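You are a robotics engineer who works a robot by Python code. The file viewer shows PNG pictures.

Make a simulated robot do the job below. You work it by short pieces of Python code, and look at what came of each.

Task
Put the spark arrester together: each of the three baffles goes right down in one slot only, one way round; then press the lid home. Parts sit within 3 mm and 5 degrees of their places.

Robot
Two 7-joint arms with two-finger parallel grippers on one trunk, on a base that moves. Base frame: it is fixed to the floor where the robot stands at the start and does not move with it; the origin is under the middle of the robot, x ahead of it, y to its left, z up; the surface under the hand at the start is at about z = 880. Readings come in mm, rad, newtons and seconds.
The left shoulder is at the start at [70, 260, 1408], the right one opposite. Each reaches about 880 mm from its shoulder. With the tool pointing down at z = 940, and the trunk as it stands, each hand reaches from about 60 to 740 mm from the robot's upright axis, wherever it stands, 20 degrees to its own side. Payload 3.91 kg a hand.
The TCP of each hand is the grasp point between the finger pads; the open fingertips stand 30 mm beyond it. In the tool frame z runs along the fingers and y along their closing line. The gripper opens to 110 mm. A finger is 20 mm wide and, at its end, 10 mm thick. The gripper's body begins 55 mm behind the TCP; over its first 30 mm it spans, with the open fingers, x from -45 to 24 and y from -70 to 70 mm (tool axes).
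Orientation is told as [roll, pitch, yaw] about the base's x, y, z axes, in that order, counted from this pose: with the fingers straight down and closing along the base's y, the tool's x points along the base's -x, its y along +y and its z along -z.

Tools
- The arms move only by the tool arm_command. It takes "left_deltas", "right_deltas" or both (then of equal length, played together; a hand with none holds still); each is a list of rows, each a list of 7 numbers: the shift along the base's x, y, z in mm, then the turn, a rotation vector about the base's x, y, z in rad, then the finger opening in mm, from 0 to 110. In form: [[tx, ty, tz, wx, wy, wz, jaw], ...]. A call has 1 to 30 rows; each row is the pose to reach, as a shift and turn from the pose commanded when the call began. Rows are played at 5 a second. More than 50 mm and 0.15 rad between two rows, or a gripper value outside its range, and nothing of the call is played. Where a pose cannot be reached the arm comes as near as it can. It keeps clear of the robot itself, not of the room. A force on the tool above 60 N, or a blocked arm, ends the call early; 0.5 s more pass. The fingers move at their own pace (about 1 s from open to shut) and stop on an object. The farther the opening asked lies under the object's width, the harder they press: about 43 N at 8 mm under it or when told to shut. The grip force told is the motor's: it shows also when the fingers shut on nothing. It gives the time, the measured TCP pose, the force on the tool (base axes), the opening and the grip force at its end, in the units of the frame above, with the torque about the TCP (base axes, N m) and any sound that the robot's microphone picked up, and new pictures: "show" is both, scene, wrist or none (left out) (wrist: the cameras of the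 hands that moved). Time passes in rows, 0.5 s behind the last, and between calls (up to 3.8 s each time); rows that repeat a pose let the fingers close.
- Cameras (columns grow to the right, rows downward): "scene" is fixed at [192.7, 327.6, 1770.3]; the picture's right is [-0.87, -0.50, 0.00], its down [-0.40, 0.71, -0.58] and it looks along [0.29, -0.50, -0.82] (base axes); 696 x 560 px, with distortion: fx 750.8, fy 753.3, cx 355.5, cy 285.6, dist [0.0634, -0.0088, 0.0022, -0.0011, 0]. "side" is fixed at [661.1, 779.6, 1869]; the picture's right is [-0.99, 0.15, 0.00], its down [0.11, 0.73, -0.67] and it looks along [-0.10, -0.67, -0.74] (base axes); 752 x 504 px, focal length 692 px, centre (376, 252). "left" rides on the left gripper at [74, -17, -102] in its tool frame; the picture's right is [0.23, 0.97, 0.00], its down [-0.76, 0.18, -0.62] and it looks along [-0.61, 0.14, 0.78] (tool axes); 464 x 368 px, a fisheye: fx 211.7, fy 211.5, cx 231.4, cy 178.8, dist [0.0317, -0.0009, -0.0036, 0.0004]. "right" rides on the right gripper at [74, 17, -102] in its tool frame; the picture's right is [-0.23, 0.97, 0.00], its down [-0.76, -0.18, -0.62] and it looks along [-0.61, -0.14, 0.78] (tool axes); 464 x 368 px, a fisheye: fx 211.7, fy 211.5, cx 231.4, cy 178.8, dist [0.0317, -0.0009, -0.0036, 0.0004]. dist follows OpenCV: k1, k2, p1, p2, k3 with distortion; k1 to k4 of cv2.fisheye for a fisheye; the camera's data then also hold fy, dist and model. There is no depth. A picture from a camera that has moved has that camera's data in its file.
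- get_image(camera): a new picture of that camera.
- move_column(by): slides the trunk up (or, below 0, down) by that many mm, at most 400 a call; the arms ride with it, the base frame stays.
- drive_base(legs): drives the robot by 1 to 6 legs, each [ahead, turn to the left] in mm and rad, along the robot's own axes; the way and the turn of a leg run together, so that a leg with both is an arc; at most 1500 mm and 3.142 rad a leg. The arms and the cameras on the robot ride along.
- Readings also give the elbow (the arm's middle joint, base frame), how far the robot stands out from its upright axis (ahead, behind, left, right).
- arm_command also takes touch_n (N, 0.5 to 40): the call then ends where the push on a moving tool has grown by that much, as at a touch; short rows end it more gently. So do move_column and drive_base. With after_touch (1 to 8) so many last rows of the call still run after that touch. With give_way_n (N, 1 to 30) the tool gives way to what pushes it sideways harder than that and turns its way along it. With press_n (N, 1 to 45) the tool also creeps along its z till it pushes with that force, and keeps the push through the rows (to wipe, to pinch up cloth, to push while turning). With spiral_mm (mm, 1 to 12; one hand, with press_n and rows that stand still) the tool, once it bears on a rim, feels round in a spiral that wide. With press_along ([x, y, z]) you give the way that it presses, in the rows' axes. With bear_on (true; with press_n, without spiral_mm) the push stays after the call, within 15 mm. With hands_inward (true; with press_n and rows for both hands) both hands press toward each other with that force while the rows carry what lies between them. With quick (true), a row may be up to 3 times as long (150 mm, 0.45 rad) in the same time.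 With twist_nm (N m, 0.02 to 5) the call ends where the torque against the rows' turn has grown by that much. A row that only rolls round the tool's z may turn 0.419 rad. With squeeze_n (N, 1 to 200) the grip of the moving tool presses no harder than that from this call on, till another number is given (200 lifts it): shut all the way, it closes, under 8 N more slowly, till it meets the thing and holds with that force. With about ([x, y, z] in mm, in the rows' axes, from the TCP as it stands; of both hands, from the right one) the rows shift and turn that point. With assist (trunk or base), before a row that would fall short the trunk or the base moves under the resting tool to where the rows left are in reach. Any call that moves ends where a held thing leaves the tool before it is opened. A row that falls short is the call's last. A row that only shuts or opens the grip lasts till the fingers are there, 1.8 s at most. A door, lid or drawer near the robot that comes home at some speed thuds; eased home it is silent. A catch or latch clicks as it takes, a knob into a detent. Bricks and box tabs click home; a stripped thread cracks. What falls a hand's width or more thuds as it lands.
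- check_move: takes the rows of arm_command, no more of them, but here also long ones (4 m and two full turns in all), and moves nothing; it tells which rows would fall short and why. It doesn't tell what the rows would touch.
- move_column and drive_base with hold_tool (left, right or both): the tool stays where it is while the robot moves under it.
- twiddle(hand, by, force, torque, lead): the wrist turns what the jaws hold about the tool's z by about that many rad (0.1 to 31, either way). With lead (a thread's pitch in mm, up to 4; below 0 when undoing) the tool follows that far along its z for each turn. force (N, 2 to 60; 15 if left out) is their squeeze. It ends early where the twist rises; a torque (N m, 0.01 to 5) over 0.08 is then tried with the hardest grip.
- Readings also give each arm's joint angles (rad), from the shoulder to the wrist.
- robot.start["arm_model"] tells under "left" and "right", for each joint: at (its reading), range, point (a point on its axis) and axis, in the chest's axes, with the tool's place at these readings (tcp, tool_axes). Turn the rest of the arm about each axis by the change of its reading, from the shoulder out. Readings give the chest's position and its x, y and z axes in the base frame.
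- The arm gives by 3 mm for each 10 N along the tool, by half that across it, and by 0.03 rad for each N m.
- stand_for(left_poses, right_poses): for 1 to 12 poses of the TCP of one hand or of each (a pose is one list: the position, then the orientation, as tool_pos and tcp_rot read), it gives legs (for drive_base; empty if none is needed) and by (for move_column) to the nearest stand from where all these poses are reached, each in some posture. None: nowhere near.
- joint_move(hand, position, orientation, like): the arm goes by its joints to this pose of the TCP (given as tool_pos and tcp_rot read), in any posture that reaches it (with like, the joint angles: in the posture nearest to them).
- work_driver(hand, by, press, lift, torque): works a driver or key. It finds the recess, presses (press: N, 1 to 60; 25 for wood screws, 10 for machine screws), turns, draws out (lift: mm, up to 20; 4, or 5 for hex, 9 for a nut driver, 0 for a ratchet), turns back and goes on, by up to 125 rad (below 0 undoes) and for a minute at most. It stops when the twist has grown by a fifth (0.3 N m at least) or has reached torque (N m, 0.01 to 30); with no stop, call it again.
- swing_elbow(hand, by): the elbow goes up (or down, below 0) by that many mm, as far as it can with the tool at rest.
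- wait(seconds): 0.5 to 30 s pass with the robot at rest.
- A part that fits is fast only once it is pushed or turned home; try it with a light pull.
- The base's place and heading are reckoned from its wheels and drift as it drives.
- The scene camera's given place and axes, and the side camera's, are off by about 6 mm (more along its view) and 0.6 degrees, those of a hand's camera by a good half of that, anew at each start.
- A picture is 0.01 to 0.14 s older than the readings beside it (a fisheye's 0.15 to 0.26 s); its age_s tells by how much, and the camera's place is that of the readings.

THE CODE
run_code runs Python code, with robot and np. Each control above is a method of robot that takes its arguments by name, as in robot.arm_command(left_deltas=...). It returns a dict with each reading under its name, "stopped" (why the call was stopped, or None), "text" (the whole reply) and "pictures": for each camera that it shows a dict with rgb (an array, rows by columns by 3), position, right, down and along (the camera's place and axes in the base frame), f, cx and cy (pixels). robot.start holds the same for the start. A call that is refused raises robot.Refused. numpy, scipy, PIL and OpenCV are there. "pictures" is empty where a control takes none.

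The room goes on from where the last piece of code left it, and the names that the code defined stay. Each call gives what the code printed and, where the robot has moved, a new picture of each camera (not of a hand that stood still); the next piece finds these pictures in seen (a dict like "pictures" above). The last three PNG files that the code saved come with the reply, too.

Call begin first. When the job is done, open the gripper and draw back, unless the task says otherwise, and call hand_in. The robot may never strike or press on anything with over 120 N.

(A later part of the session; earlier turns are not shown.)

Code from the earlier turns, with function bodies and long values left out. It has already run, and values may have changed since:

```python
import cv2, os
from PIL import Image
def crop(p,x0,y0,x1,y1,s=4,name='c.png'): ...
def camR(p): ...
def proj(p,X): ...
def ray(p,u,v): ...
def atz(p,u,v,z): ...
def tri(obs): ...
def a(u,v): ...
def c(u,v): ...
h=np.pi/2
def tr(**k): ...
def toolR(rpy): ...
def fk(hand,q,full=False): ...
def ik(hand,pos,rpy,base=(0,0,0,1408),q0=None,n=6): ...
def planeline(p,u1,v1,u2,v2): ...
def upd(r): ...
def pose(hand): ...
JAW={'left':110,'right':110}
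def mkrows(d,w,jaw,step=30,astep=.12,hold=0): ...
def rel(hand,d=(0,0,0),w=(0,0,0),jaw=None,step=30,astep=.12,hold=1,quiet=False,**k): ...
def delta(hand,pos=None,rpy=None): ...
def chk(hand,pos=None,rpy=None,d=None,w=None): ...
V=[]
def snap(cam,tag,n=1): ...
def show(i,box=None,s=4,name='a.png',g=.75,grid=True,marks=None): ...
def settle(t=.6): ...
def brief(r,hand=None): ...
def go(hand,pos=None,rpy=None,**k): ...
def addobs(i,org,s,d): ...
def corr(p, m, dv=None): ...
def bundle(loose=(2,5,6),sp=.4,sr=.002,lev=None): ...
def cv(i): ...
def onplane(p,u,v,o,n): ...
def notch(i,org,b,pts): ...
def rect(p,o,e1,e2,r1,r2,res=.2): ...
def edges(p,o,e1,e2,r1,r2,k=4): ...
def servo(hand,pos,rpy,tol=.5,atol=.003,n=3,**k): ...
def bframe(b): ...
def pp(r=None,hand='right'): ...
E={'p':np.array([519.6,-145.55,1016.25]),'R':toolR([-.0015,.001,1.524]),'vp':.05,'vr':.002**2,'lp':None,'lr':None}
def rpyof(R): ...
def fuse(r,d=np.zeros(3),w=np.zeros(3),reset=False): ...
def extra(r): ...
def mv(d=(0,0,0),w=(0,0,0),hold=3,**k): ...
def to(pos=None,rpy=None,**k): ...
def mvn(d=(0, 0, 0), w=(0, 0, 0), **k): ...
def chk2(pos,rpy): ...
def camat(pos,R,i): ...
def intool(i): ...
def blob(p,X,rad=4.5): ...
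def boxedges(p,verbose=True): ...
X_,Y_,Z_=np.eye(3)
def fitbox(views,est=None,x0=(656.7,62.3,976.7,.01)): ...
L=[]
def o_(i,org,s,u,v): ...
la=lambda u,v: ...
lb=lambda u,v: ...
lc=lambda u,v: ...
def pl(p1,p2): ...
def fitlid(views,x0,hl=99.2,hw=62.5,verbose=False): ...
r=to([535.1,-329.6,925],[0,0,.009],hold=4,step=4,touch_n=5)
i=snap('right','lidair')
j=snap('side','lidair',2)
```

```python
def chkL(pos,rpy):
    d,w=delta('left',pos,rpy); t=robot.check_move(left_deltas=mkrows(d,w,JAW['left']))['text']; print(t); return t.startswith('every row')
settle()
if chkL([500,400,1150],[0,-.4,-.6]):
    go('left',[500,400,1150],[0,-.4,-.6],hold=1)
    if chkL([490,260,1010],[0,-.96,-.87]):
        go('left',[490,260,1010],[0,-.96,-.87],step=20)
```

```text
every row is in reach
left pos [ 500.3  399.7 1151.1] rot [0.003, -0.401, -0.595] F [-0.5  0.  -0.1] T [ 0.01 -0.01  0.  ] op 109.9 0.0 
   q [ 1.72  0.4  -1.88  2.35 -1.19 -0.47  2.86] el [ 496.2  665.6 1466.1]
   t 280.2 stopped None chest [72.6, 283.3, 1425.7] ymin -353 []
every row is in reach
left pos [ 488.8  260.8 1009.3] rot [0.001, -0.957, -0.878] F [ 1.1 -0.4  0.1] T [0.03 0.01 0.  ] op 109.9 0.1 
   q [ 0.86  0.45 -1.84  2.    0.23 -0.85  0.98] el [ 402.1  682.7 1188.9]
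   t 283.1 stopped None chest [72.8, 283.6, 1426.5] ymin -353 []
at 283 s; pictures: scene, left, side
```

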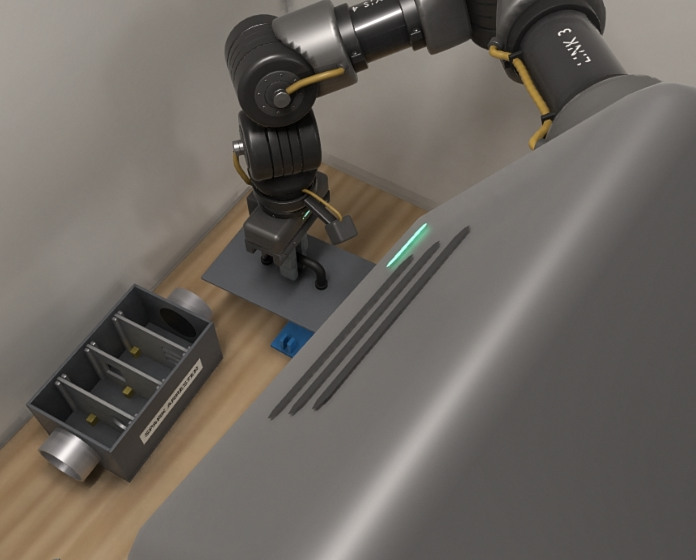

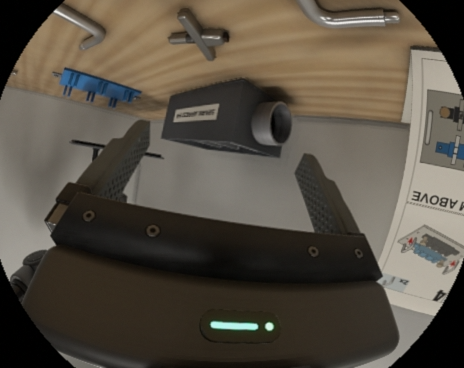

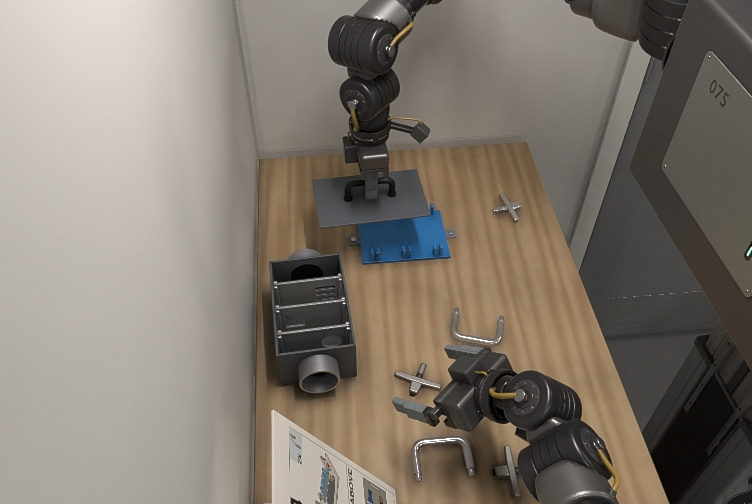

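```python
if chk2([560,-20,1080],[0,0,h+.0105]):
    to([560,-20,1080],[0,0,h+.0105],step=15,astep=.1,hold=1)
    to([600,70,1095],[0,0,h+.0105],step=15,hold=5)
def showL(i,box,s,name,g=.55):
    x0,y0,x1,y1=box; c=cv2.resize(V[i]['rgb'][y0:y1,x0:x1],None,fx=s,fy=s,interpolation=cv2.INTER_CUBIC)
    Image.fromarray(np.clip((c[::-1,::-1]/255.)**g*255,0,255).astype(np.uint8)).save(name)
i=snap('left','under',3); showL(i,(120,70,320,240),5,'a.png')
```

```text
every row is in reach
t 286.7 est [ 560.36  -19.82 1080.65] [0.0017, 0.0017, 1.5791] read [ 560.6  -19.7 1081.1] [0.004, 0.004, 1.576] 
    F [ 0.4  0.1 -2.3] T [-0.02 -0.03  0.02] op 11.1 42.8 q7 1.101 ymin -282 None []
t 289.2 est [ 599.46   69.54 1094.79] [0.0, -0.0006, 1.5818] read [ 598.7   68.9 1094.5] [0.0, -0.002, 1.583] 
    F [ 0.5  0.1 -3.5] T [ 0.01 -0.02  0.  ] op 11.1 43.1 q7 1.204 ymin -200 None []
at 289 s; pictures: scene, right, side, a.png
```

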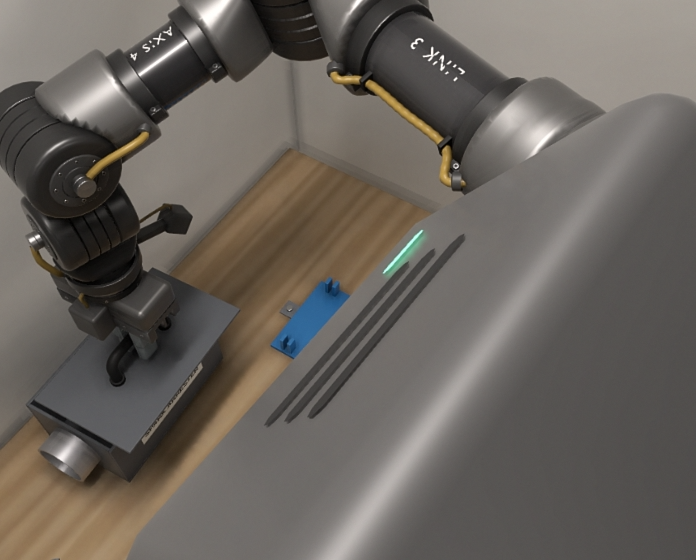

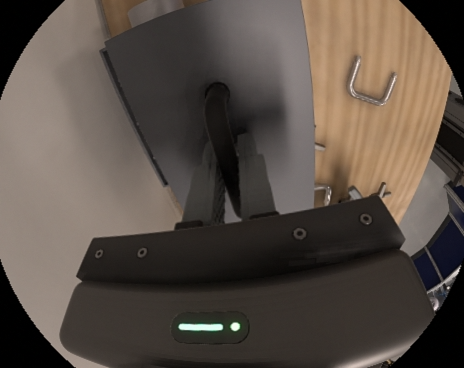

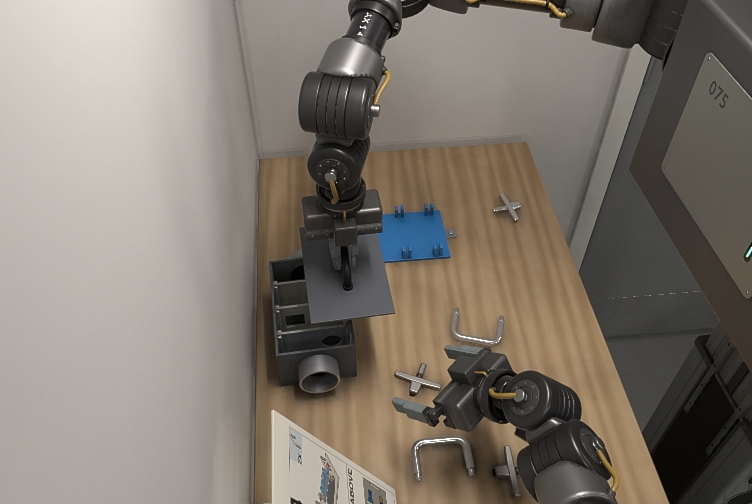

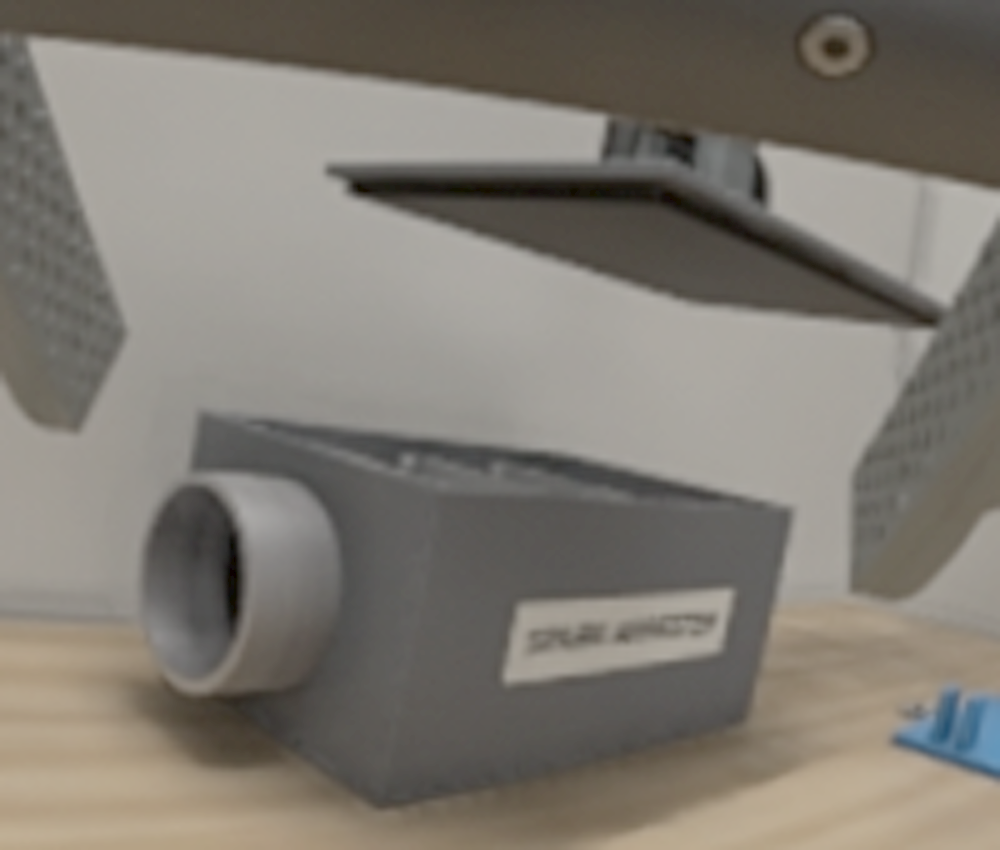

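```python
to([657.0,62.2,1060],[0,0,h+.0115],step=15,hold=3)
mv([0,0,-10],hold=3); mv([0,0,-10],hold=3)
to([657.0,62.2,1028],[0,0,h+.0115],step=5,hold=5,touch_n=5)
i=snap('right','hover'); pt=intool(i)
o=np.array([0,0,35.5])
print('end',edges(pt,o,X_,Y_,(95,104),(-55,-35),1),edges(pt,o,X_,Y_,(95,104),(-30,-10),1))
for rg in((55,85),(10,40),(-30,0)): print(rg,edges(pt,o,Y_,X_,(-67,-58),rg,2),edges(pt,o,Y_,X_,(58,67),rg,2))
iL=snap('left','hover',3); showL(iL,(140,100,300,190),7,'a.png')
js=snap('scene','hover',3); show(js,(15,260,235,490),4,'b.png')
jd=snap('side','hover',3); show(jd,(258,235,370,395),6,'c.png')
```

```text
t 291.1 est [ 657.2    62.79 1060.16] [0.0, 0.0, 1.5823] read [ 657.6   64.  1060.5] [0.0, -0.002, 1.583] 
    F [ 0.6 -0.1 -2.6] T [-0.03  0.01  0.  ] op 11.1 43.7 q7 0.981 ymin -174 None []
t 292.0 est [ 657.22   62.87 1050.15] [-0.0005, -0.0005, 1.5825] read [ 657.3   63.1 1050.1] [-0.002, -0.002, 1.583] 
    F [-0.7  0.  -3.4] T [ 0.02  0.   -0.01] op 11.1 43.0 q7 0.97 ymin -172 None []
t 292.9 est [ 657.18   62.58 1040.24] [-0.0004, -0.0008, 1.5826] read [ 657.    61.5 1040.6] [0.0, -0.002, 1.583] 
    F [ 0.4 -0.1 -2.6] T [ 0.01 -0.05  0.  ] op 11.1 42.6 q7 0.962 ymin -171 None []
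t 294.7 est [ 657.13   62.27 1028.02] [0.0, 0.0, 1.5823] read [ 657.7   62.6 1028.1] [0.0, -0.002, 1.583] 
    F [-0.1 -0.1 -3.6] T [0.01 0.03 0.01] op 11.1 43.2 q7 0.948 ymin -169 None []
end [(99.4, 32)] [(99.4, 27)]
(55, 85) [(-63.1, 24), (-61.55, 2)] [(61.8, 27), (62.85, 93)]
(10, 40) [(-63.1, 43), (-61.15, 3)] [(61.75, 21), (63.0, 81)]
(-30, 0) [(-65.55, 3), (-63.3, 31)] [(61.75, 11), (62.95, 67)]
at 295 s; pictures: scene, right, side, a.png, b.png, c.png
```

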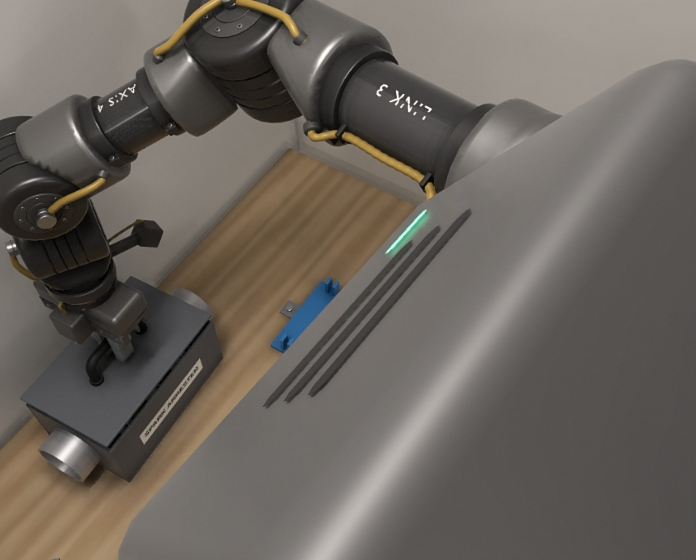

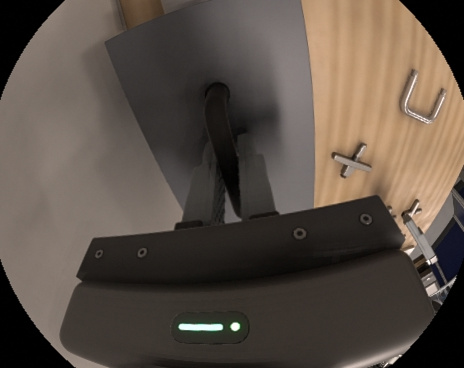

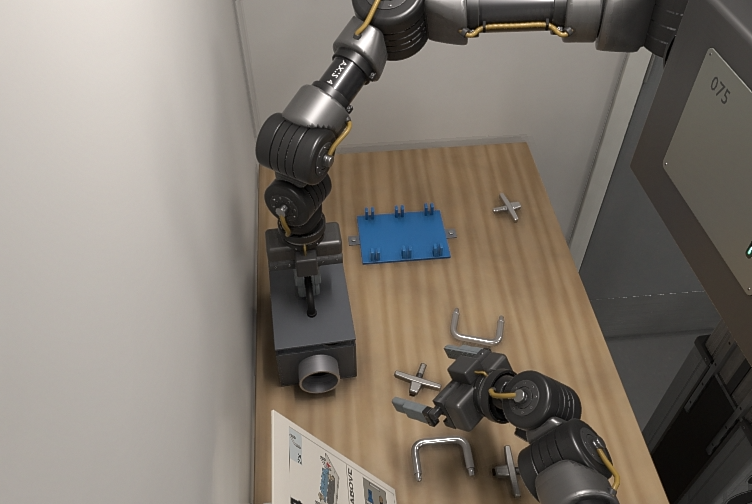

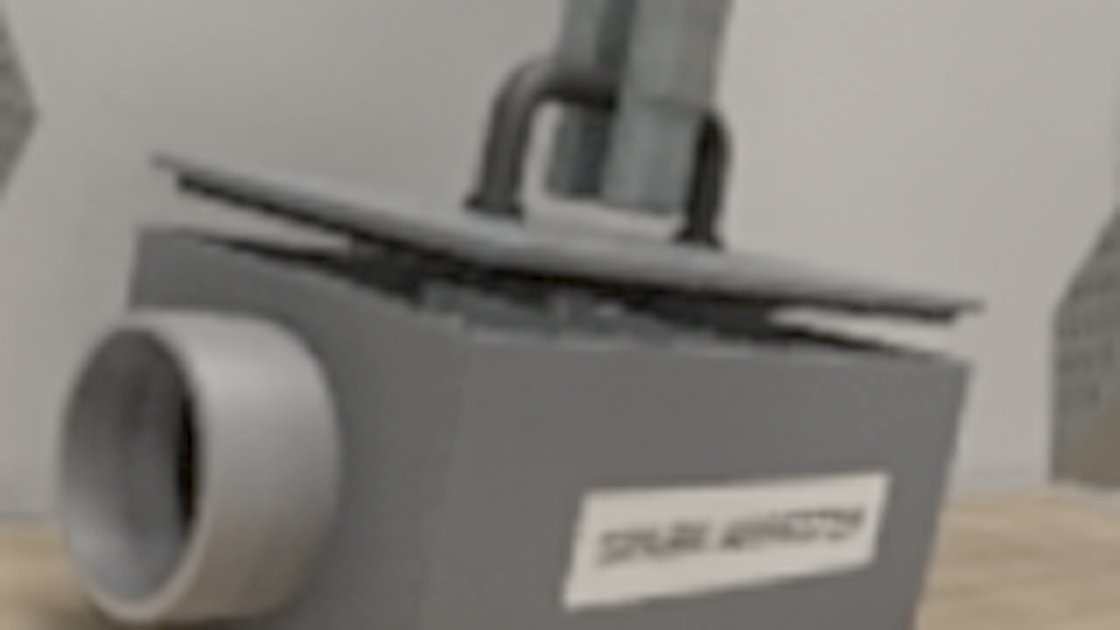

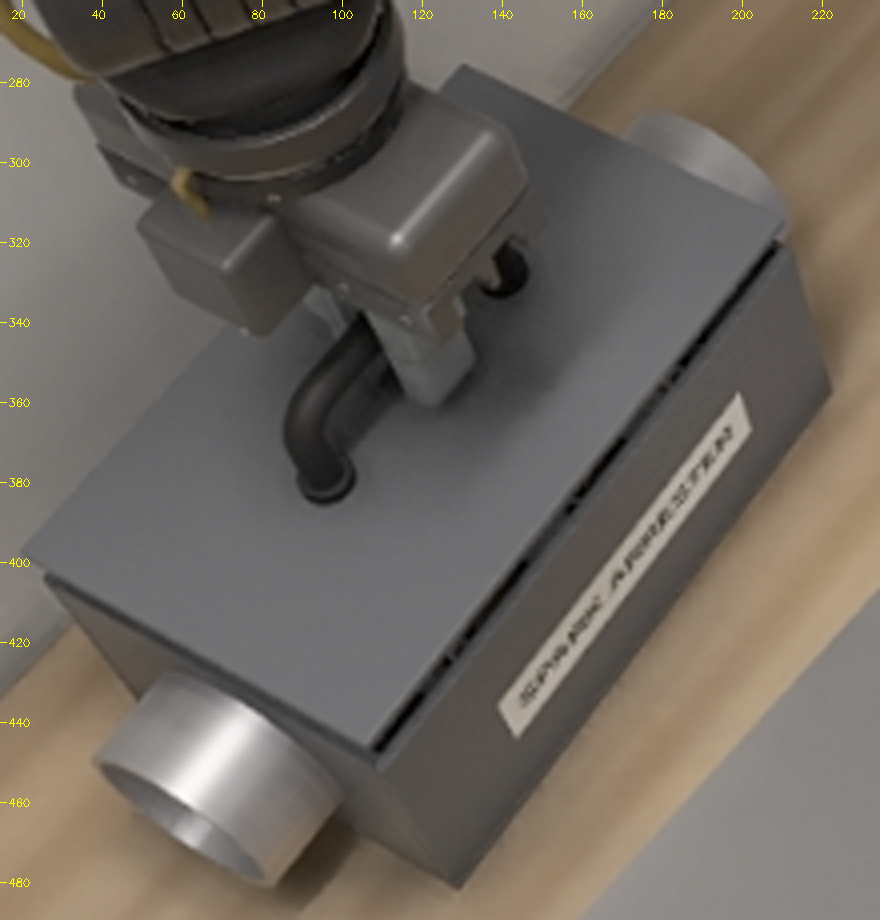

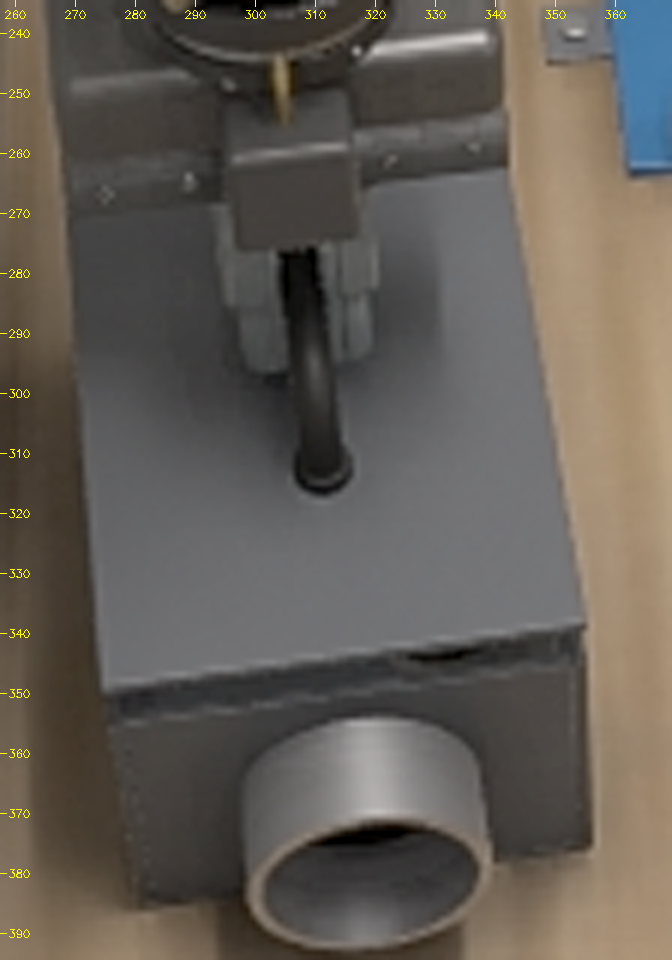

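```python
def stepz(dz,**k):
    r=rel('right',[0,0,dz],hold=4,quiet=True,**k); E['p']=E['p']+[0,0,dz]
    print('cmd z %.1f'%E['p'][2],'read',np.array(r['right_tool_pos']),list(r['right_tcp_rot']),'F',np.array(r['right_force']),'T',np.array(r['right_ft_torque']),r['stopped'],extra(r)); return r
stepz(-4,step=2)
for k in range(10):
    r=stepz(-1.5)
    if r['right_force'][2]>2: break
iL=snap('left','seat',3); showL(iL,(140,100,300,190),7,'a.png')
```

```text
cmd z 1024.0 read [ 657.9   61.9 1023.4] [0.0, -0.002, 1.583] F [-0.5  0.  -3.6] T [-0.02 -0.01 -0.01] None []
cmd z 1022.5 read [ 656.6   62.1 1022.7] [0.0, -0.002, 1.583] F [-0.8  0.  -2.9] T [ 0.   -0.06  0.02] None []
cmd z 1021.0 read [ 656.4   62.3 1021.5] [0.0, -0.002, 1.583] F [-1.2 -0.2 -2.7] T [ 0.03 -0.01  0.01] None []
cmd z 1019.5 read [ 657.1   62.1 1019.7] [0.0, -0.002, 1.583] F [ 0.4  0.3 -3.3] T [ 0.   -0.04  0.  ] None []
cmd z 1018.0 read [ 657.3   62.6 1017.1] [0.0, -0.002, 1.583] F [ 0.6  0.2 -3. ] T [0.   0.   0.02] None []
cmd z 1016.5 read [ 656.8   61.4 1017.1] [0.0, -0.002, 1.583] F [ 0.3  0.7 -3. ] T [-0.03  0.02 -0.01] None []
cmd z 1015.0 read [ 657.    61.7 1015.4] [-0.002, -0.002, 1.58] F [ 0.3 -0.6 -4.5] T [-0.02 -0.03 -0.02] None []
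cmd z 1013.5 read [ 656.9   62.5 1013.8] [-0.002, 0.001, 1.583] F [ 0.6 -1.5  1.9] T [0.02 0.02 0.  ] None []
cmd z 1012.0 read [ 656.9   62.5 1013.8] [-0.002, 0.001, 1.583] F [-0.9 -0.3  3.8] T [-0.24  0.12  0.01] None []
at 305 s; pictures: scene, right, side, a.png
```

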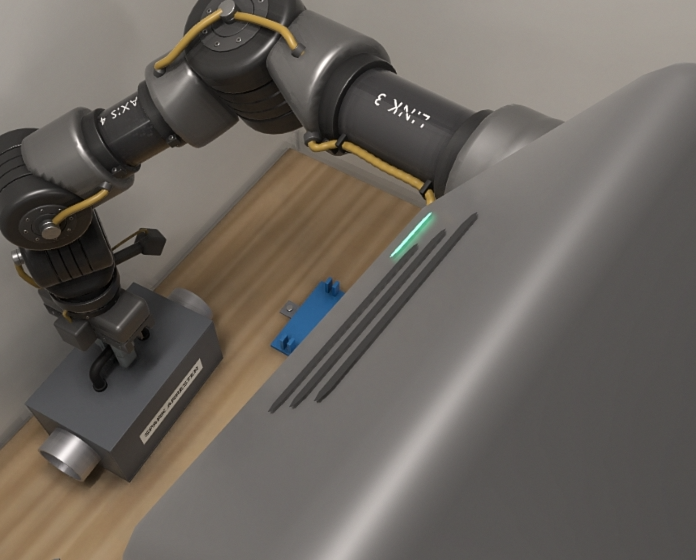

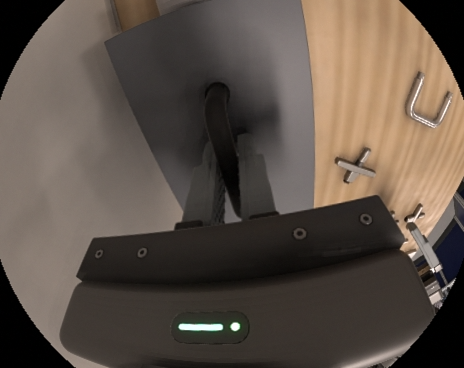

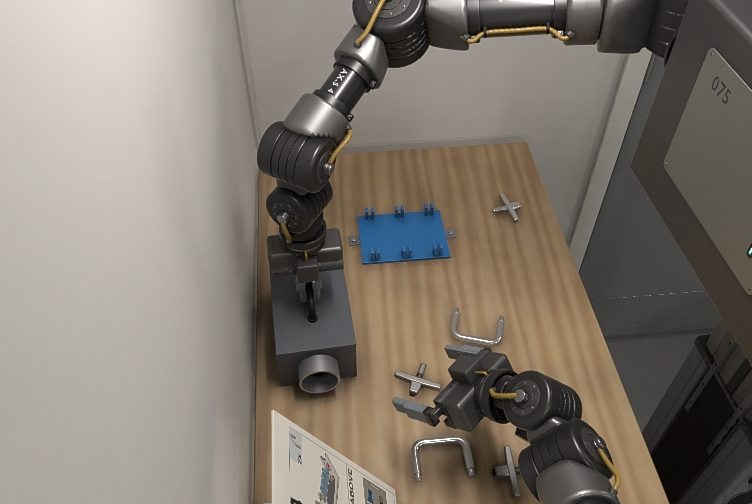

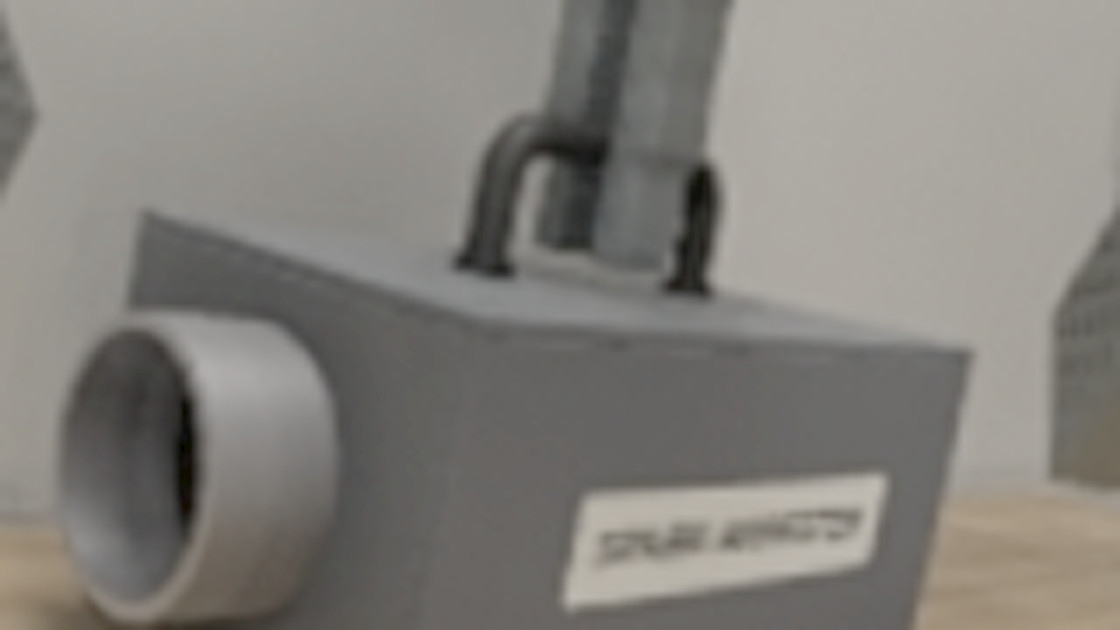

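```python
for k in range(8):
    r=stepz(-2)
    if r['right_force'][2]>24 or r['stopped']: break
r=settle(1); pp(r); print(extra(r))
iL=snap('left','press',3); showL(iL,(140,100,300,190),7,'a.png')
```

```text
cmd z 1010.0 read [ 656.9   62.5 1013.8] [-0.002, -0.001, 1.583] F [-0.6 -1.1  7.5] T [ 0.16 -0.11  0.02] None []
cmd z 1008.0 read [ 657.3   62.2 1013.9] [-0.004, -0.001, 1.583] F [ 0.7 -3.1 13.9] T [0.09 0.02 0.02] None ['heard: snap']
cmd z 1006.0 read [ 657.3   62.2 1013.9] [-0.005, 0.0, 1.581] F [ 1.5 -2.6 17.9] T [0.   0.05 0.05] None []
cmd z 1004.0 read [ 657.3   62.2 1013.9] [-0.007, -0.002, 1.583] F [ 2.8 -3.2 21.3] T [-0.06  0.04  0.02] None []
cmd z 1002.0 read [ 657.3   62.2 1013.9] [-0.009, -0.002, 1.583] F [ 2.2 -4.4 22.7] T [-0.04 -0.02  0.02] None []
cmd z 1000.0 read [ 657.3   62.2 1013.9] [-0.009, -0.003, 1.582] F [ 1.7 -3.8 27.4] T [0.03 0.   0.  ] None []
t 312.6 [ 657.3   62.2 1013.9] [-0.009, -0.003, 1.582] F [ 1.1 -5.6 26.8] T [0.02 0.04 0.04] op 11.1 chest [67.2, 285.4, 1429.9] None
[]
at 313 s; pictures: scene, side, a.png
```

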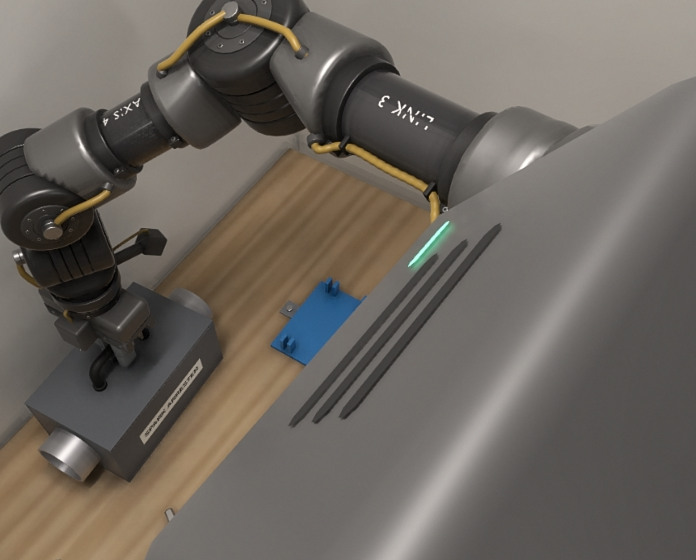

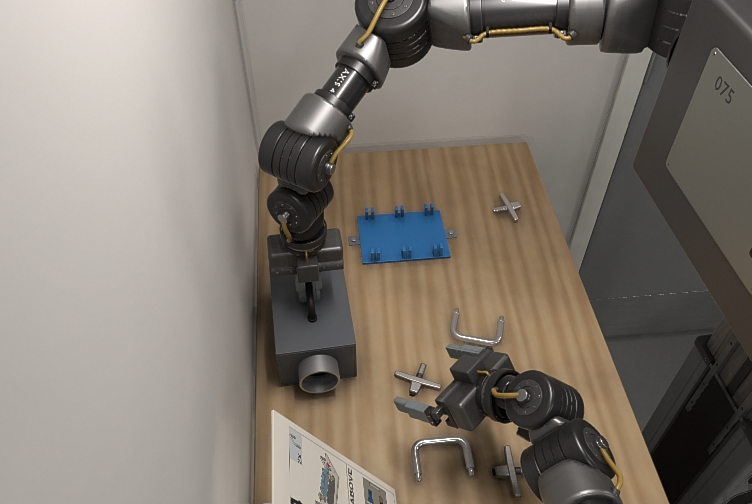

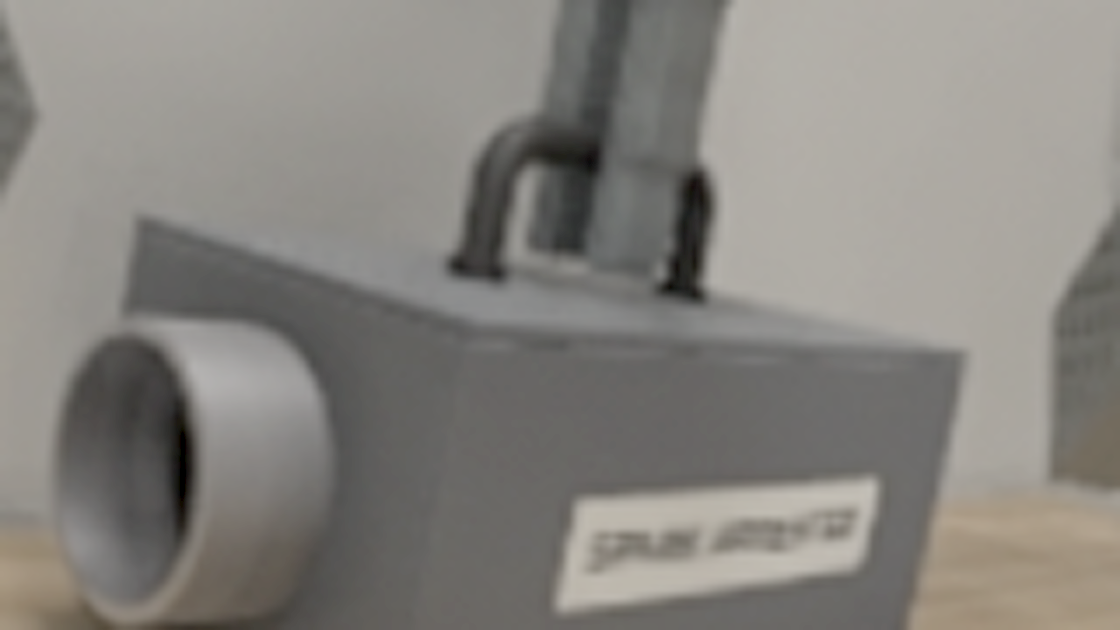

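```python
stepz(6,step=2); stepz(6,step=2); stepz(2)
for k in range(4):
    r=stepz(1.2)
    if r['right_force'][2]<-6.5: break
r=settle(1); pp(r); print(extra(r))
iL=snap('left','pull',3); showL(iL,(140,100,300,190),7,'a.png')
```

```text
cmd z 1006.0 read [ 657.3   62.2 1013.8] [-0.007, -0.003, 1.582] F [ 1.6 -3.7 14.6] T [ 0.1  -0.07 -0.01] None []
cmd z 1012.0 read [ 657.3   62.2 1013.8] [-0.007, 0.0, 1.581] F [ 1.6 -1.7  4.2] T [-0.05 -0.1  -0.05] None []
cmd z 1014.0 read [ 657.3   62.2 1013.8] [-0.007, 0.0, 1.581] F [ 3.4 -3.3  0.2] T [ 0.01 -0.09 -0.03] None []
cmd z 1015.2 read [ 657.3   62.2 1013.9] [-0.003, -0.002, 1.582] F [ 2.7 -0.5 -4.4] T [-0.09 -0.09  0.01] None []
cmd z 1016.4 read [ 657.3   62.2 1013.9] [-0.003, -0.002, 1.582] F [ 1.6 -0.5 -7.1] T [-0.21 -0.05 -0.05] None []
t 319.9 [ 657.3   62.2 1013.9] [-0.002, -0.003, 1.583] F [ 2.1 -1.5 -8.2] T [ 0.21 -0.04 -0.02] op 11.1 chest [72.9, 283.5, 1429.3] None
[]
at 320 s; pictures: scene, left, side, a.png
```

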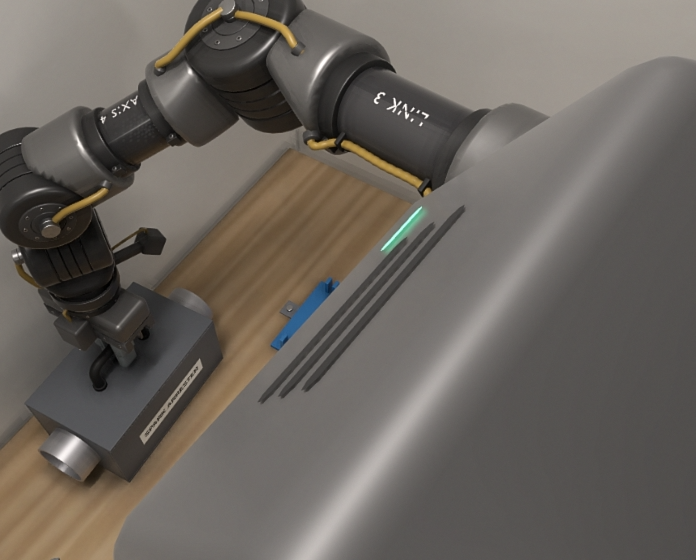

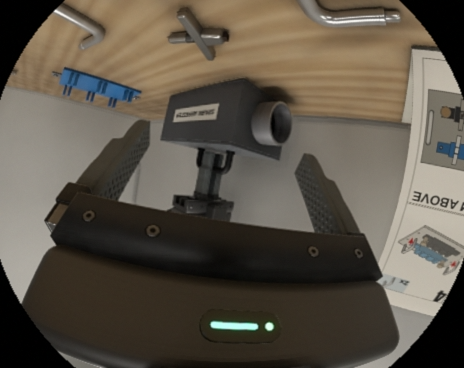

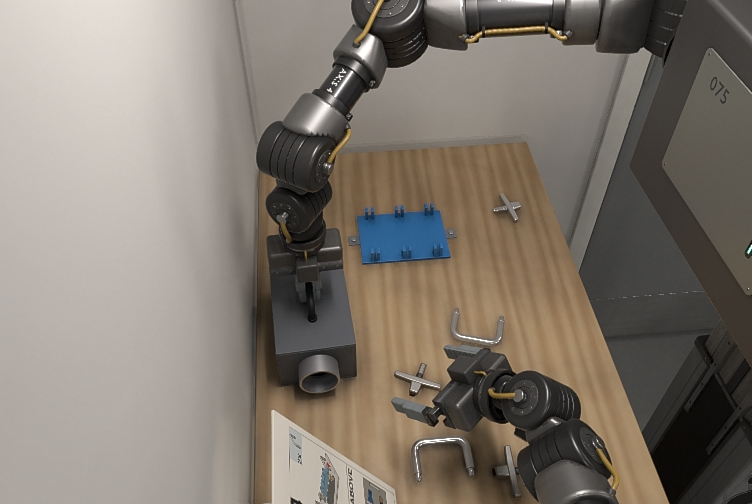

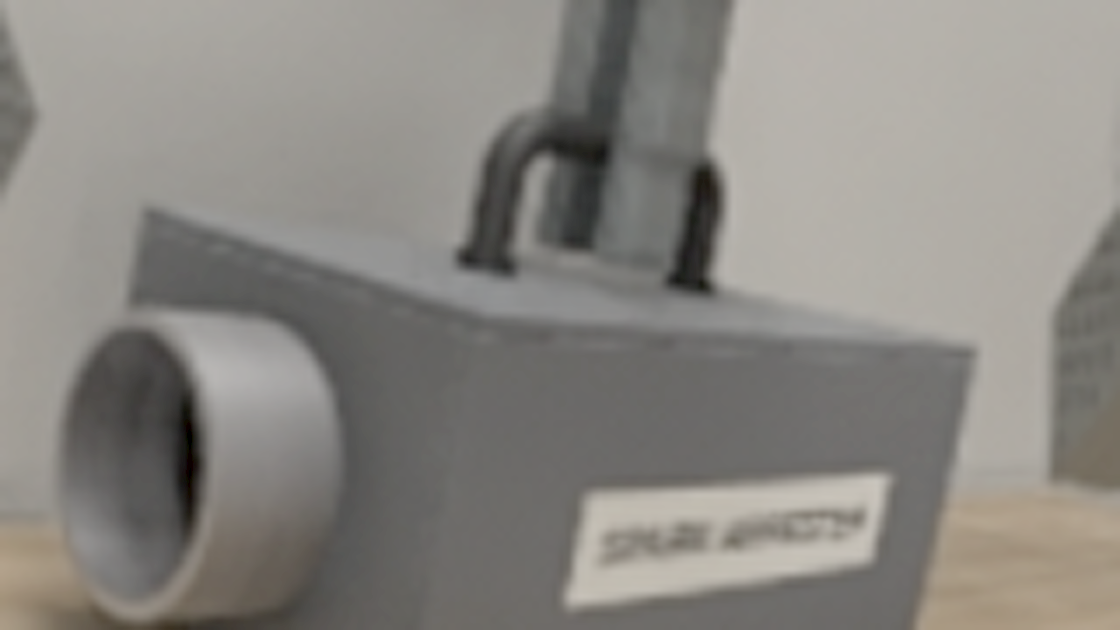

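```python
stepz(-2.4)
mvn(jaw=50,hold=5)
mv([0,0,70],step=10,touch_n=8)
settle(); i=snap('right','final'); print('lid',fitlid([cv(i)],(657,62.2,978.7,h+.0105)))
to([600,20,1090],hold=5); i2=snap('right','final'); print('lid',fitlid([cv(i2)],(657,62.2,978.7,h+.0105)))
iL=snap('left','final',3); showL(iL,(140,70,300,190),6,'a.png')
to([480,-60,1090],jaw=110,hold=3)
if chkL([460,380,1130],[0,-.5,-.7]): go('left',[460,380,1130],[0,-.5,-.7])
js=snap('scene','final',3); show(js,(15,260,235,490),4,'b.png')
jd=snap('side','final',3)
Image.fromarray(np.hstack([V[1]['rgb'][130:504,240:600],V[jd]['rgb'][130:504,240:600]])).resize((1440,748)).save('c.png')
```

```text
cmd z 1014.0 read [ 657.3   62.2 1013.9] [-0.002, -0.003, 1.583] F [ 2.1 -2.6 -2.4] T [ 0.28 -0.02  0.02] None []
t 322.8 est [ 657.01   62.34 1013.94] [-0.0004, -0.0005, 1.5824] read [ 656.4   62.7 1013.5] [-0.002, -0.003, 1.583] 
    F [ 0.7 -1.1  0. ] T [ 0.    0.01 -0.01] op 50.2 0.1 q7 0.93 ymin -166 None []
t 326.4 est [ 657.26   62.24 1083.91] [-0.0, -0.0006, 1.5821] read [ 657.8   62.1 1083.5] [0.0, -0.003, 1.581] 
    F [-0.9  0.2 -0.7] T [-0.05  0.01 -0.01] op 50.2 0.1 q7 0.984 ymin -179 None []
lid ([657.4565, 60.3253, 980.9018, 1.5817, 99.2, 62.5], 6, np.float64(0.03))
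t 328.7 est [ 600.09   20.   1090.45] [-0.0, -0.0006, 1.5821] read [ 600.4   20.  1092.1] [-0.001, -0.002, 1.582] 
    F [1.4 0.  0.1] T [ 0.   -0.05  0.03] op 50.2 0.0 q7 1.087 ymin -239 None []
lid ([654.814, 61.8984, 983.7109, 1.5843, 99.2, 62.5], 5, np.float64(0.12))
t 330.4 est [ 479.72  -60.15 1089.97] [-0.0, -0.0006, 1.5821] read [ 479.1  -60.5 1089.9] [-0.001, -0.002, 1.582] 
    F [-1.1 -0.4  0.5] T [-0.03  0.02 -0.02] op 109.7 0.0 q7 1.175 ymin -336 None []
every row is in reach
left pos [ 460.8  378.9 1129.6] rot [0.008, -0.502, -0.702] F [-0.3 -0.1  0.1] T [ 0.01 -0.02 -0.02] op 109.9 0.0 
   q [ 1.64  0.31 -1.97  2.46 -1.18 -0.73  2.92] el [ 510.1  632.9 1443.8]
   t 332.5 stopped None chest [72.1, 284.4, 1429.5] ymin -336 []
at 333 s; pictures: scene, right, left, side, a.png, b.png, c.png
```

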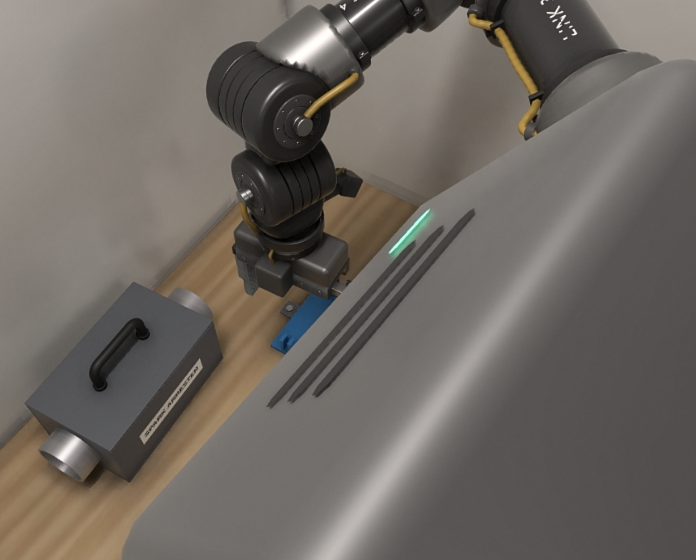

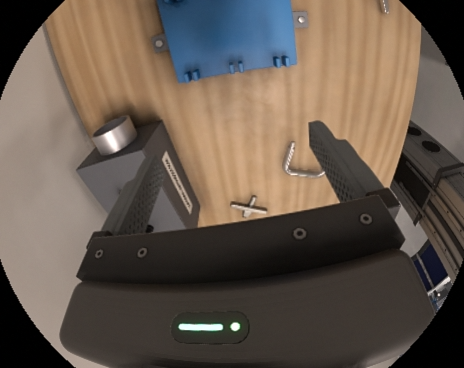

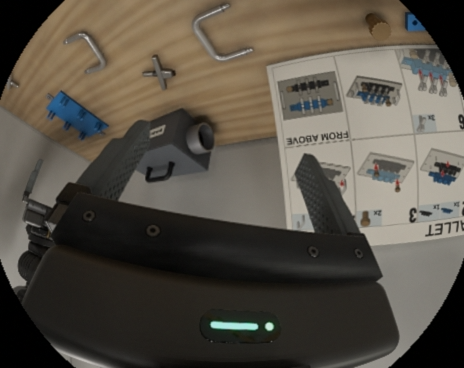

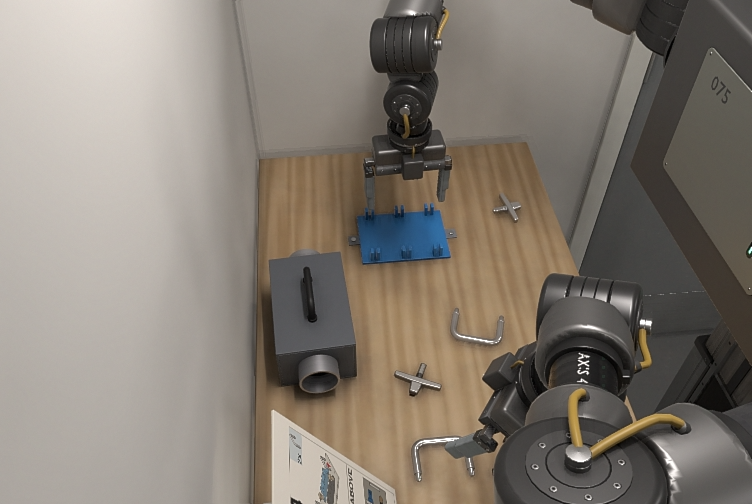

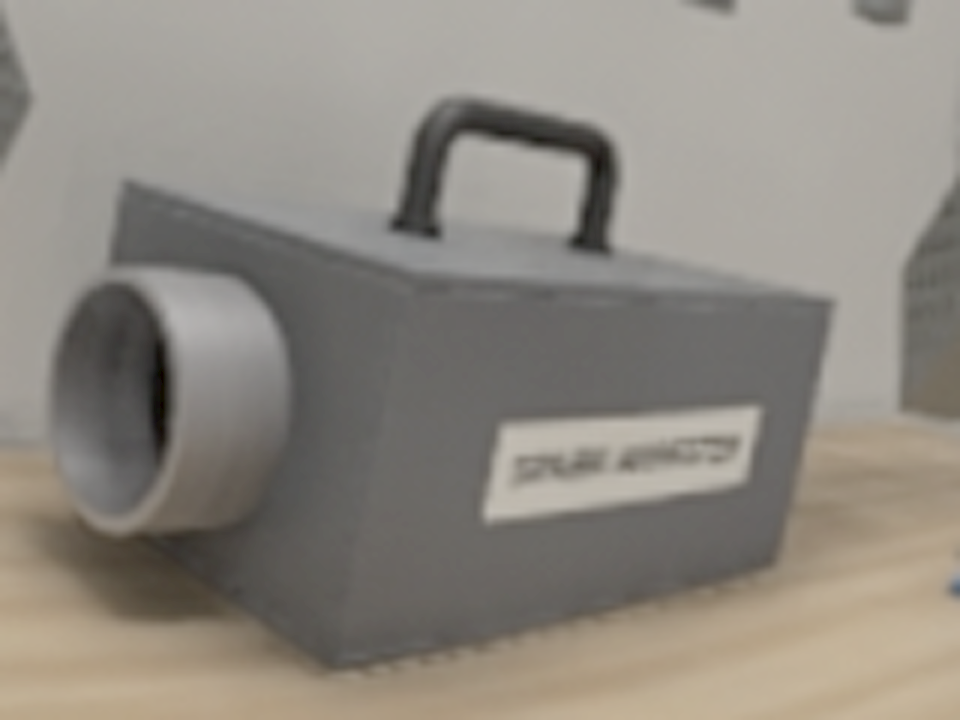

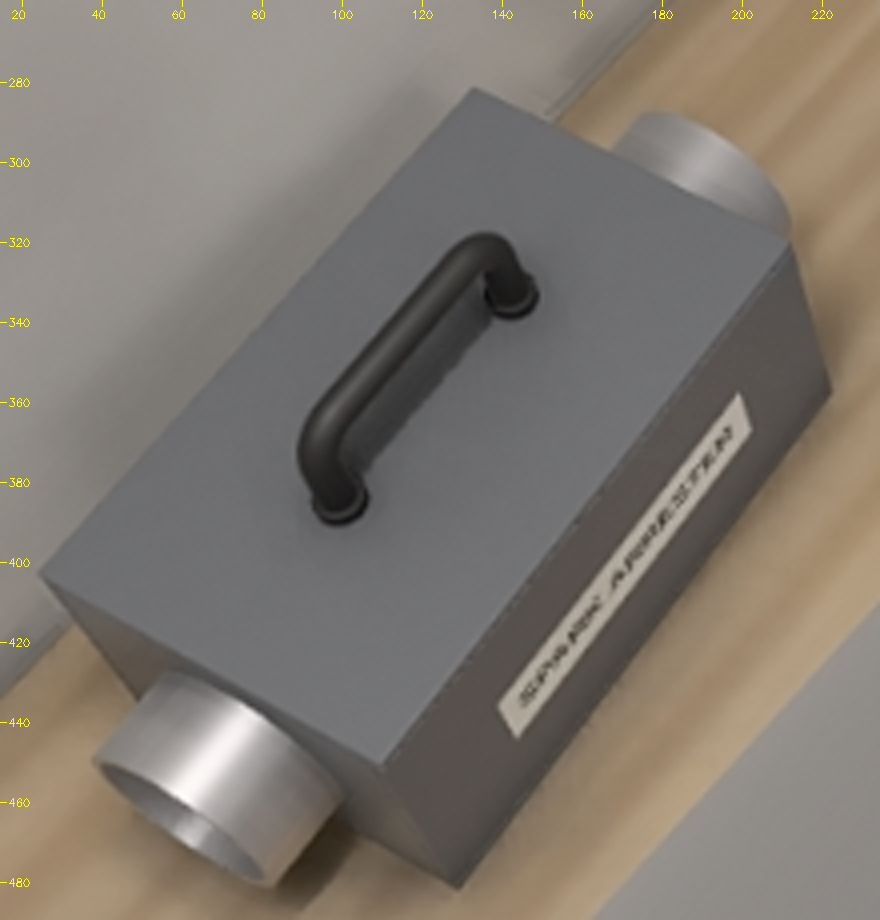

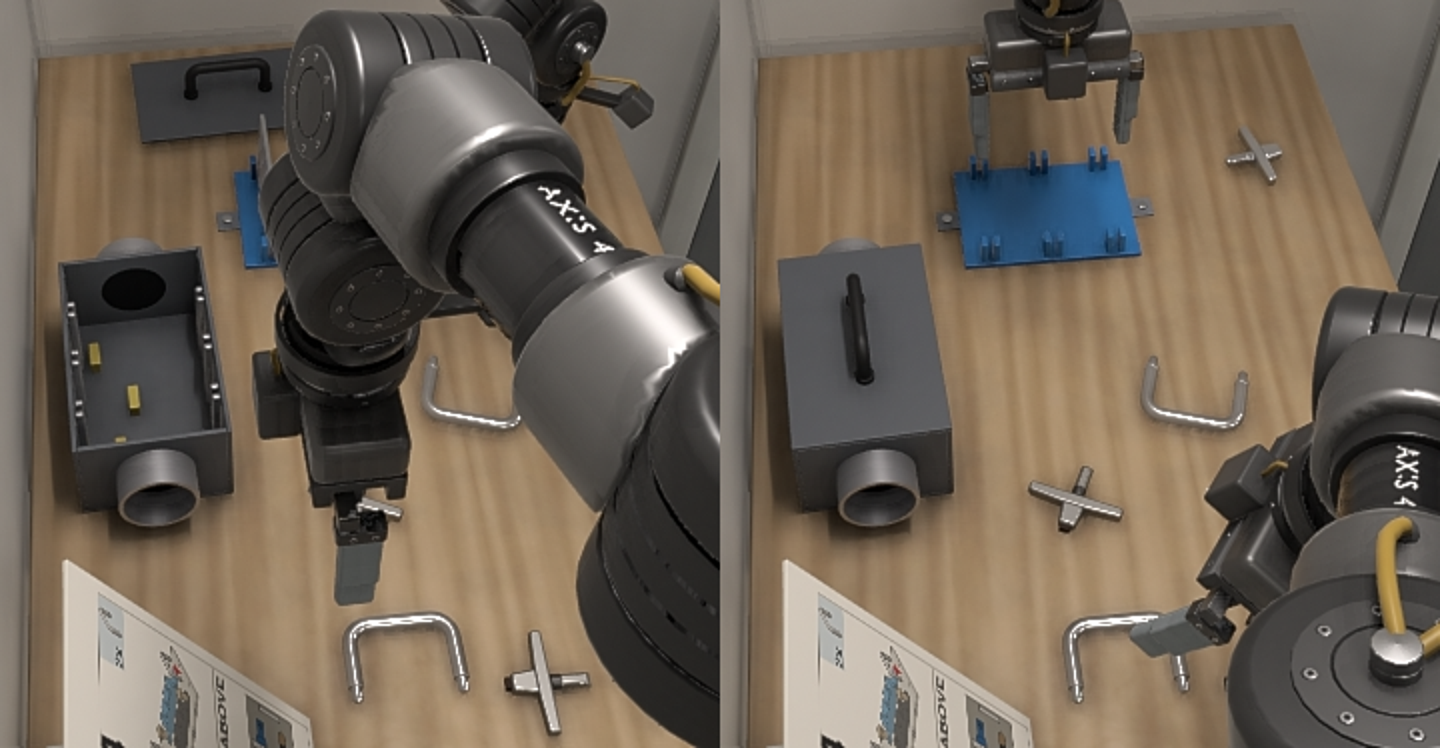

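Request:
hand_in()

```text
Handed in.
```

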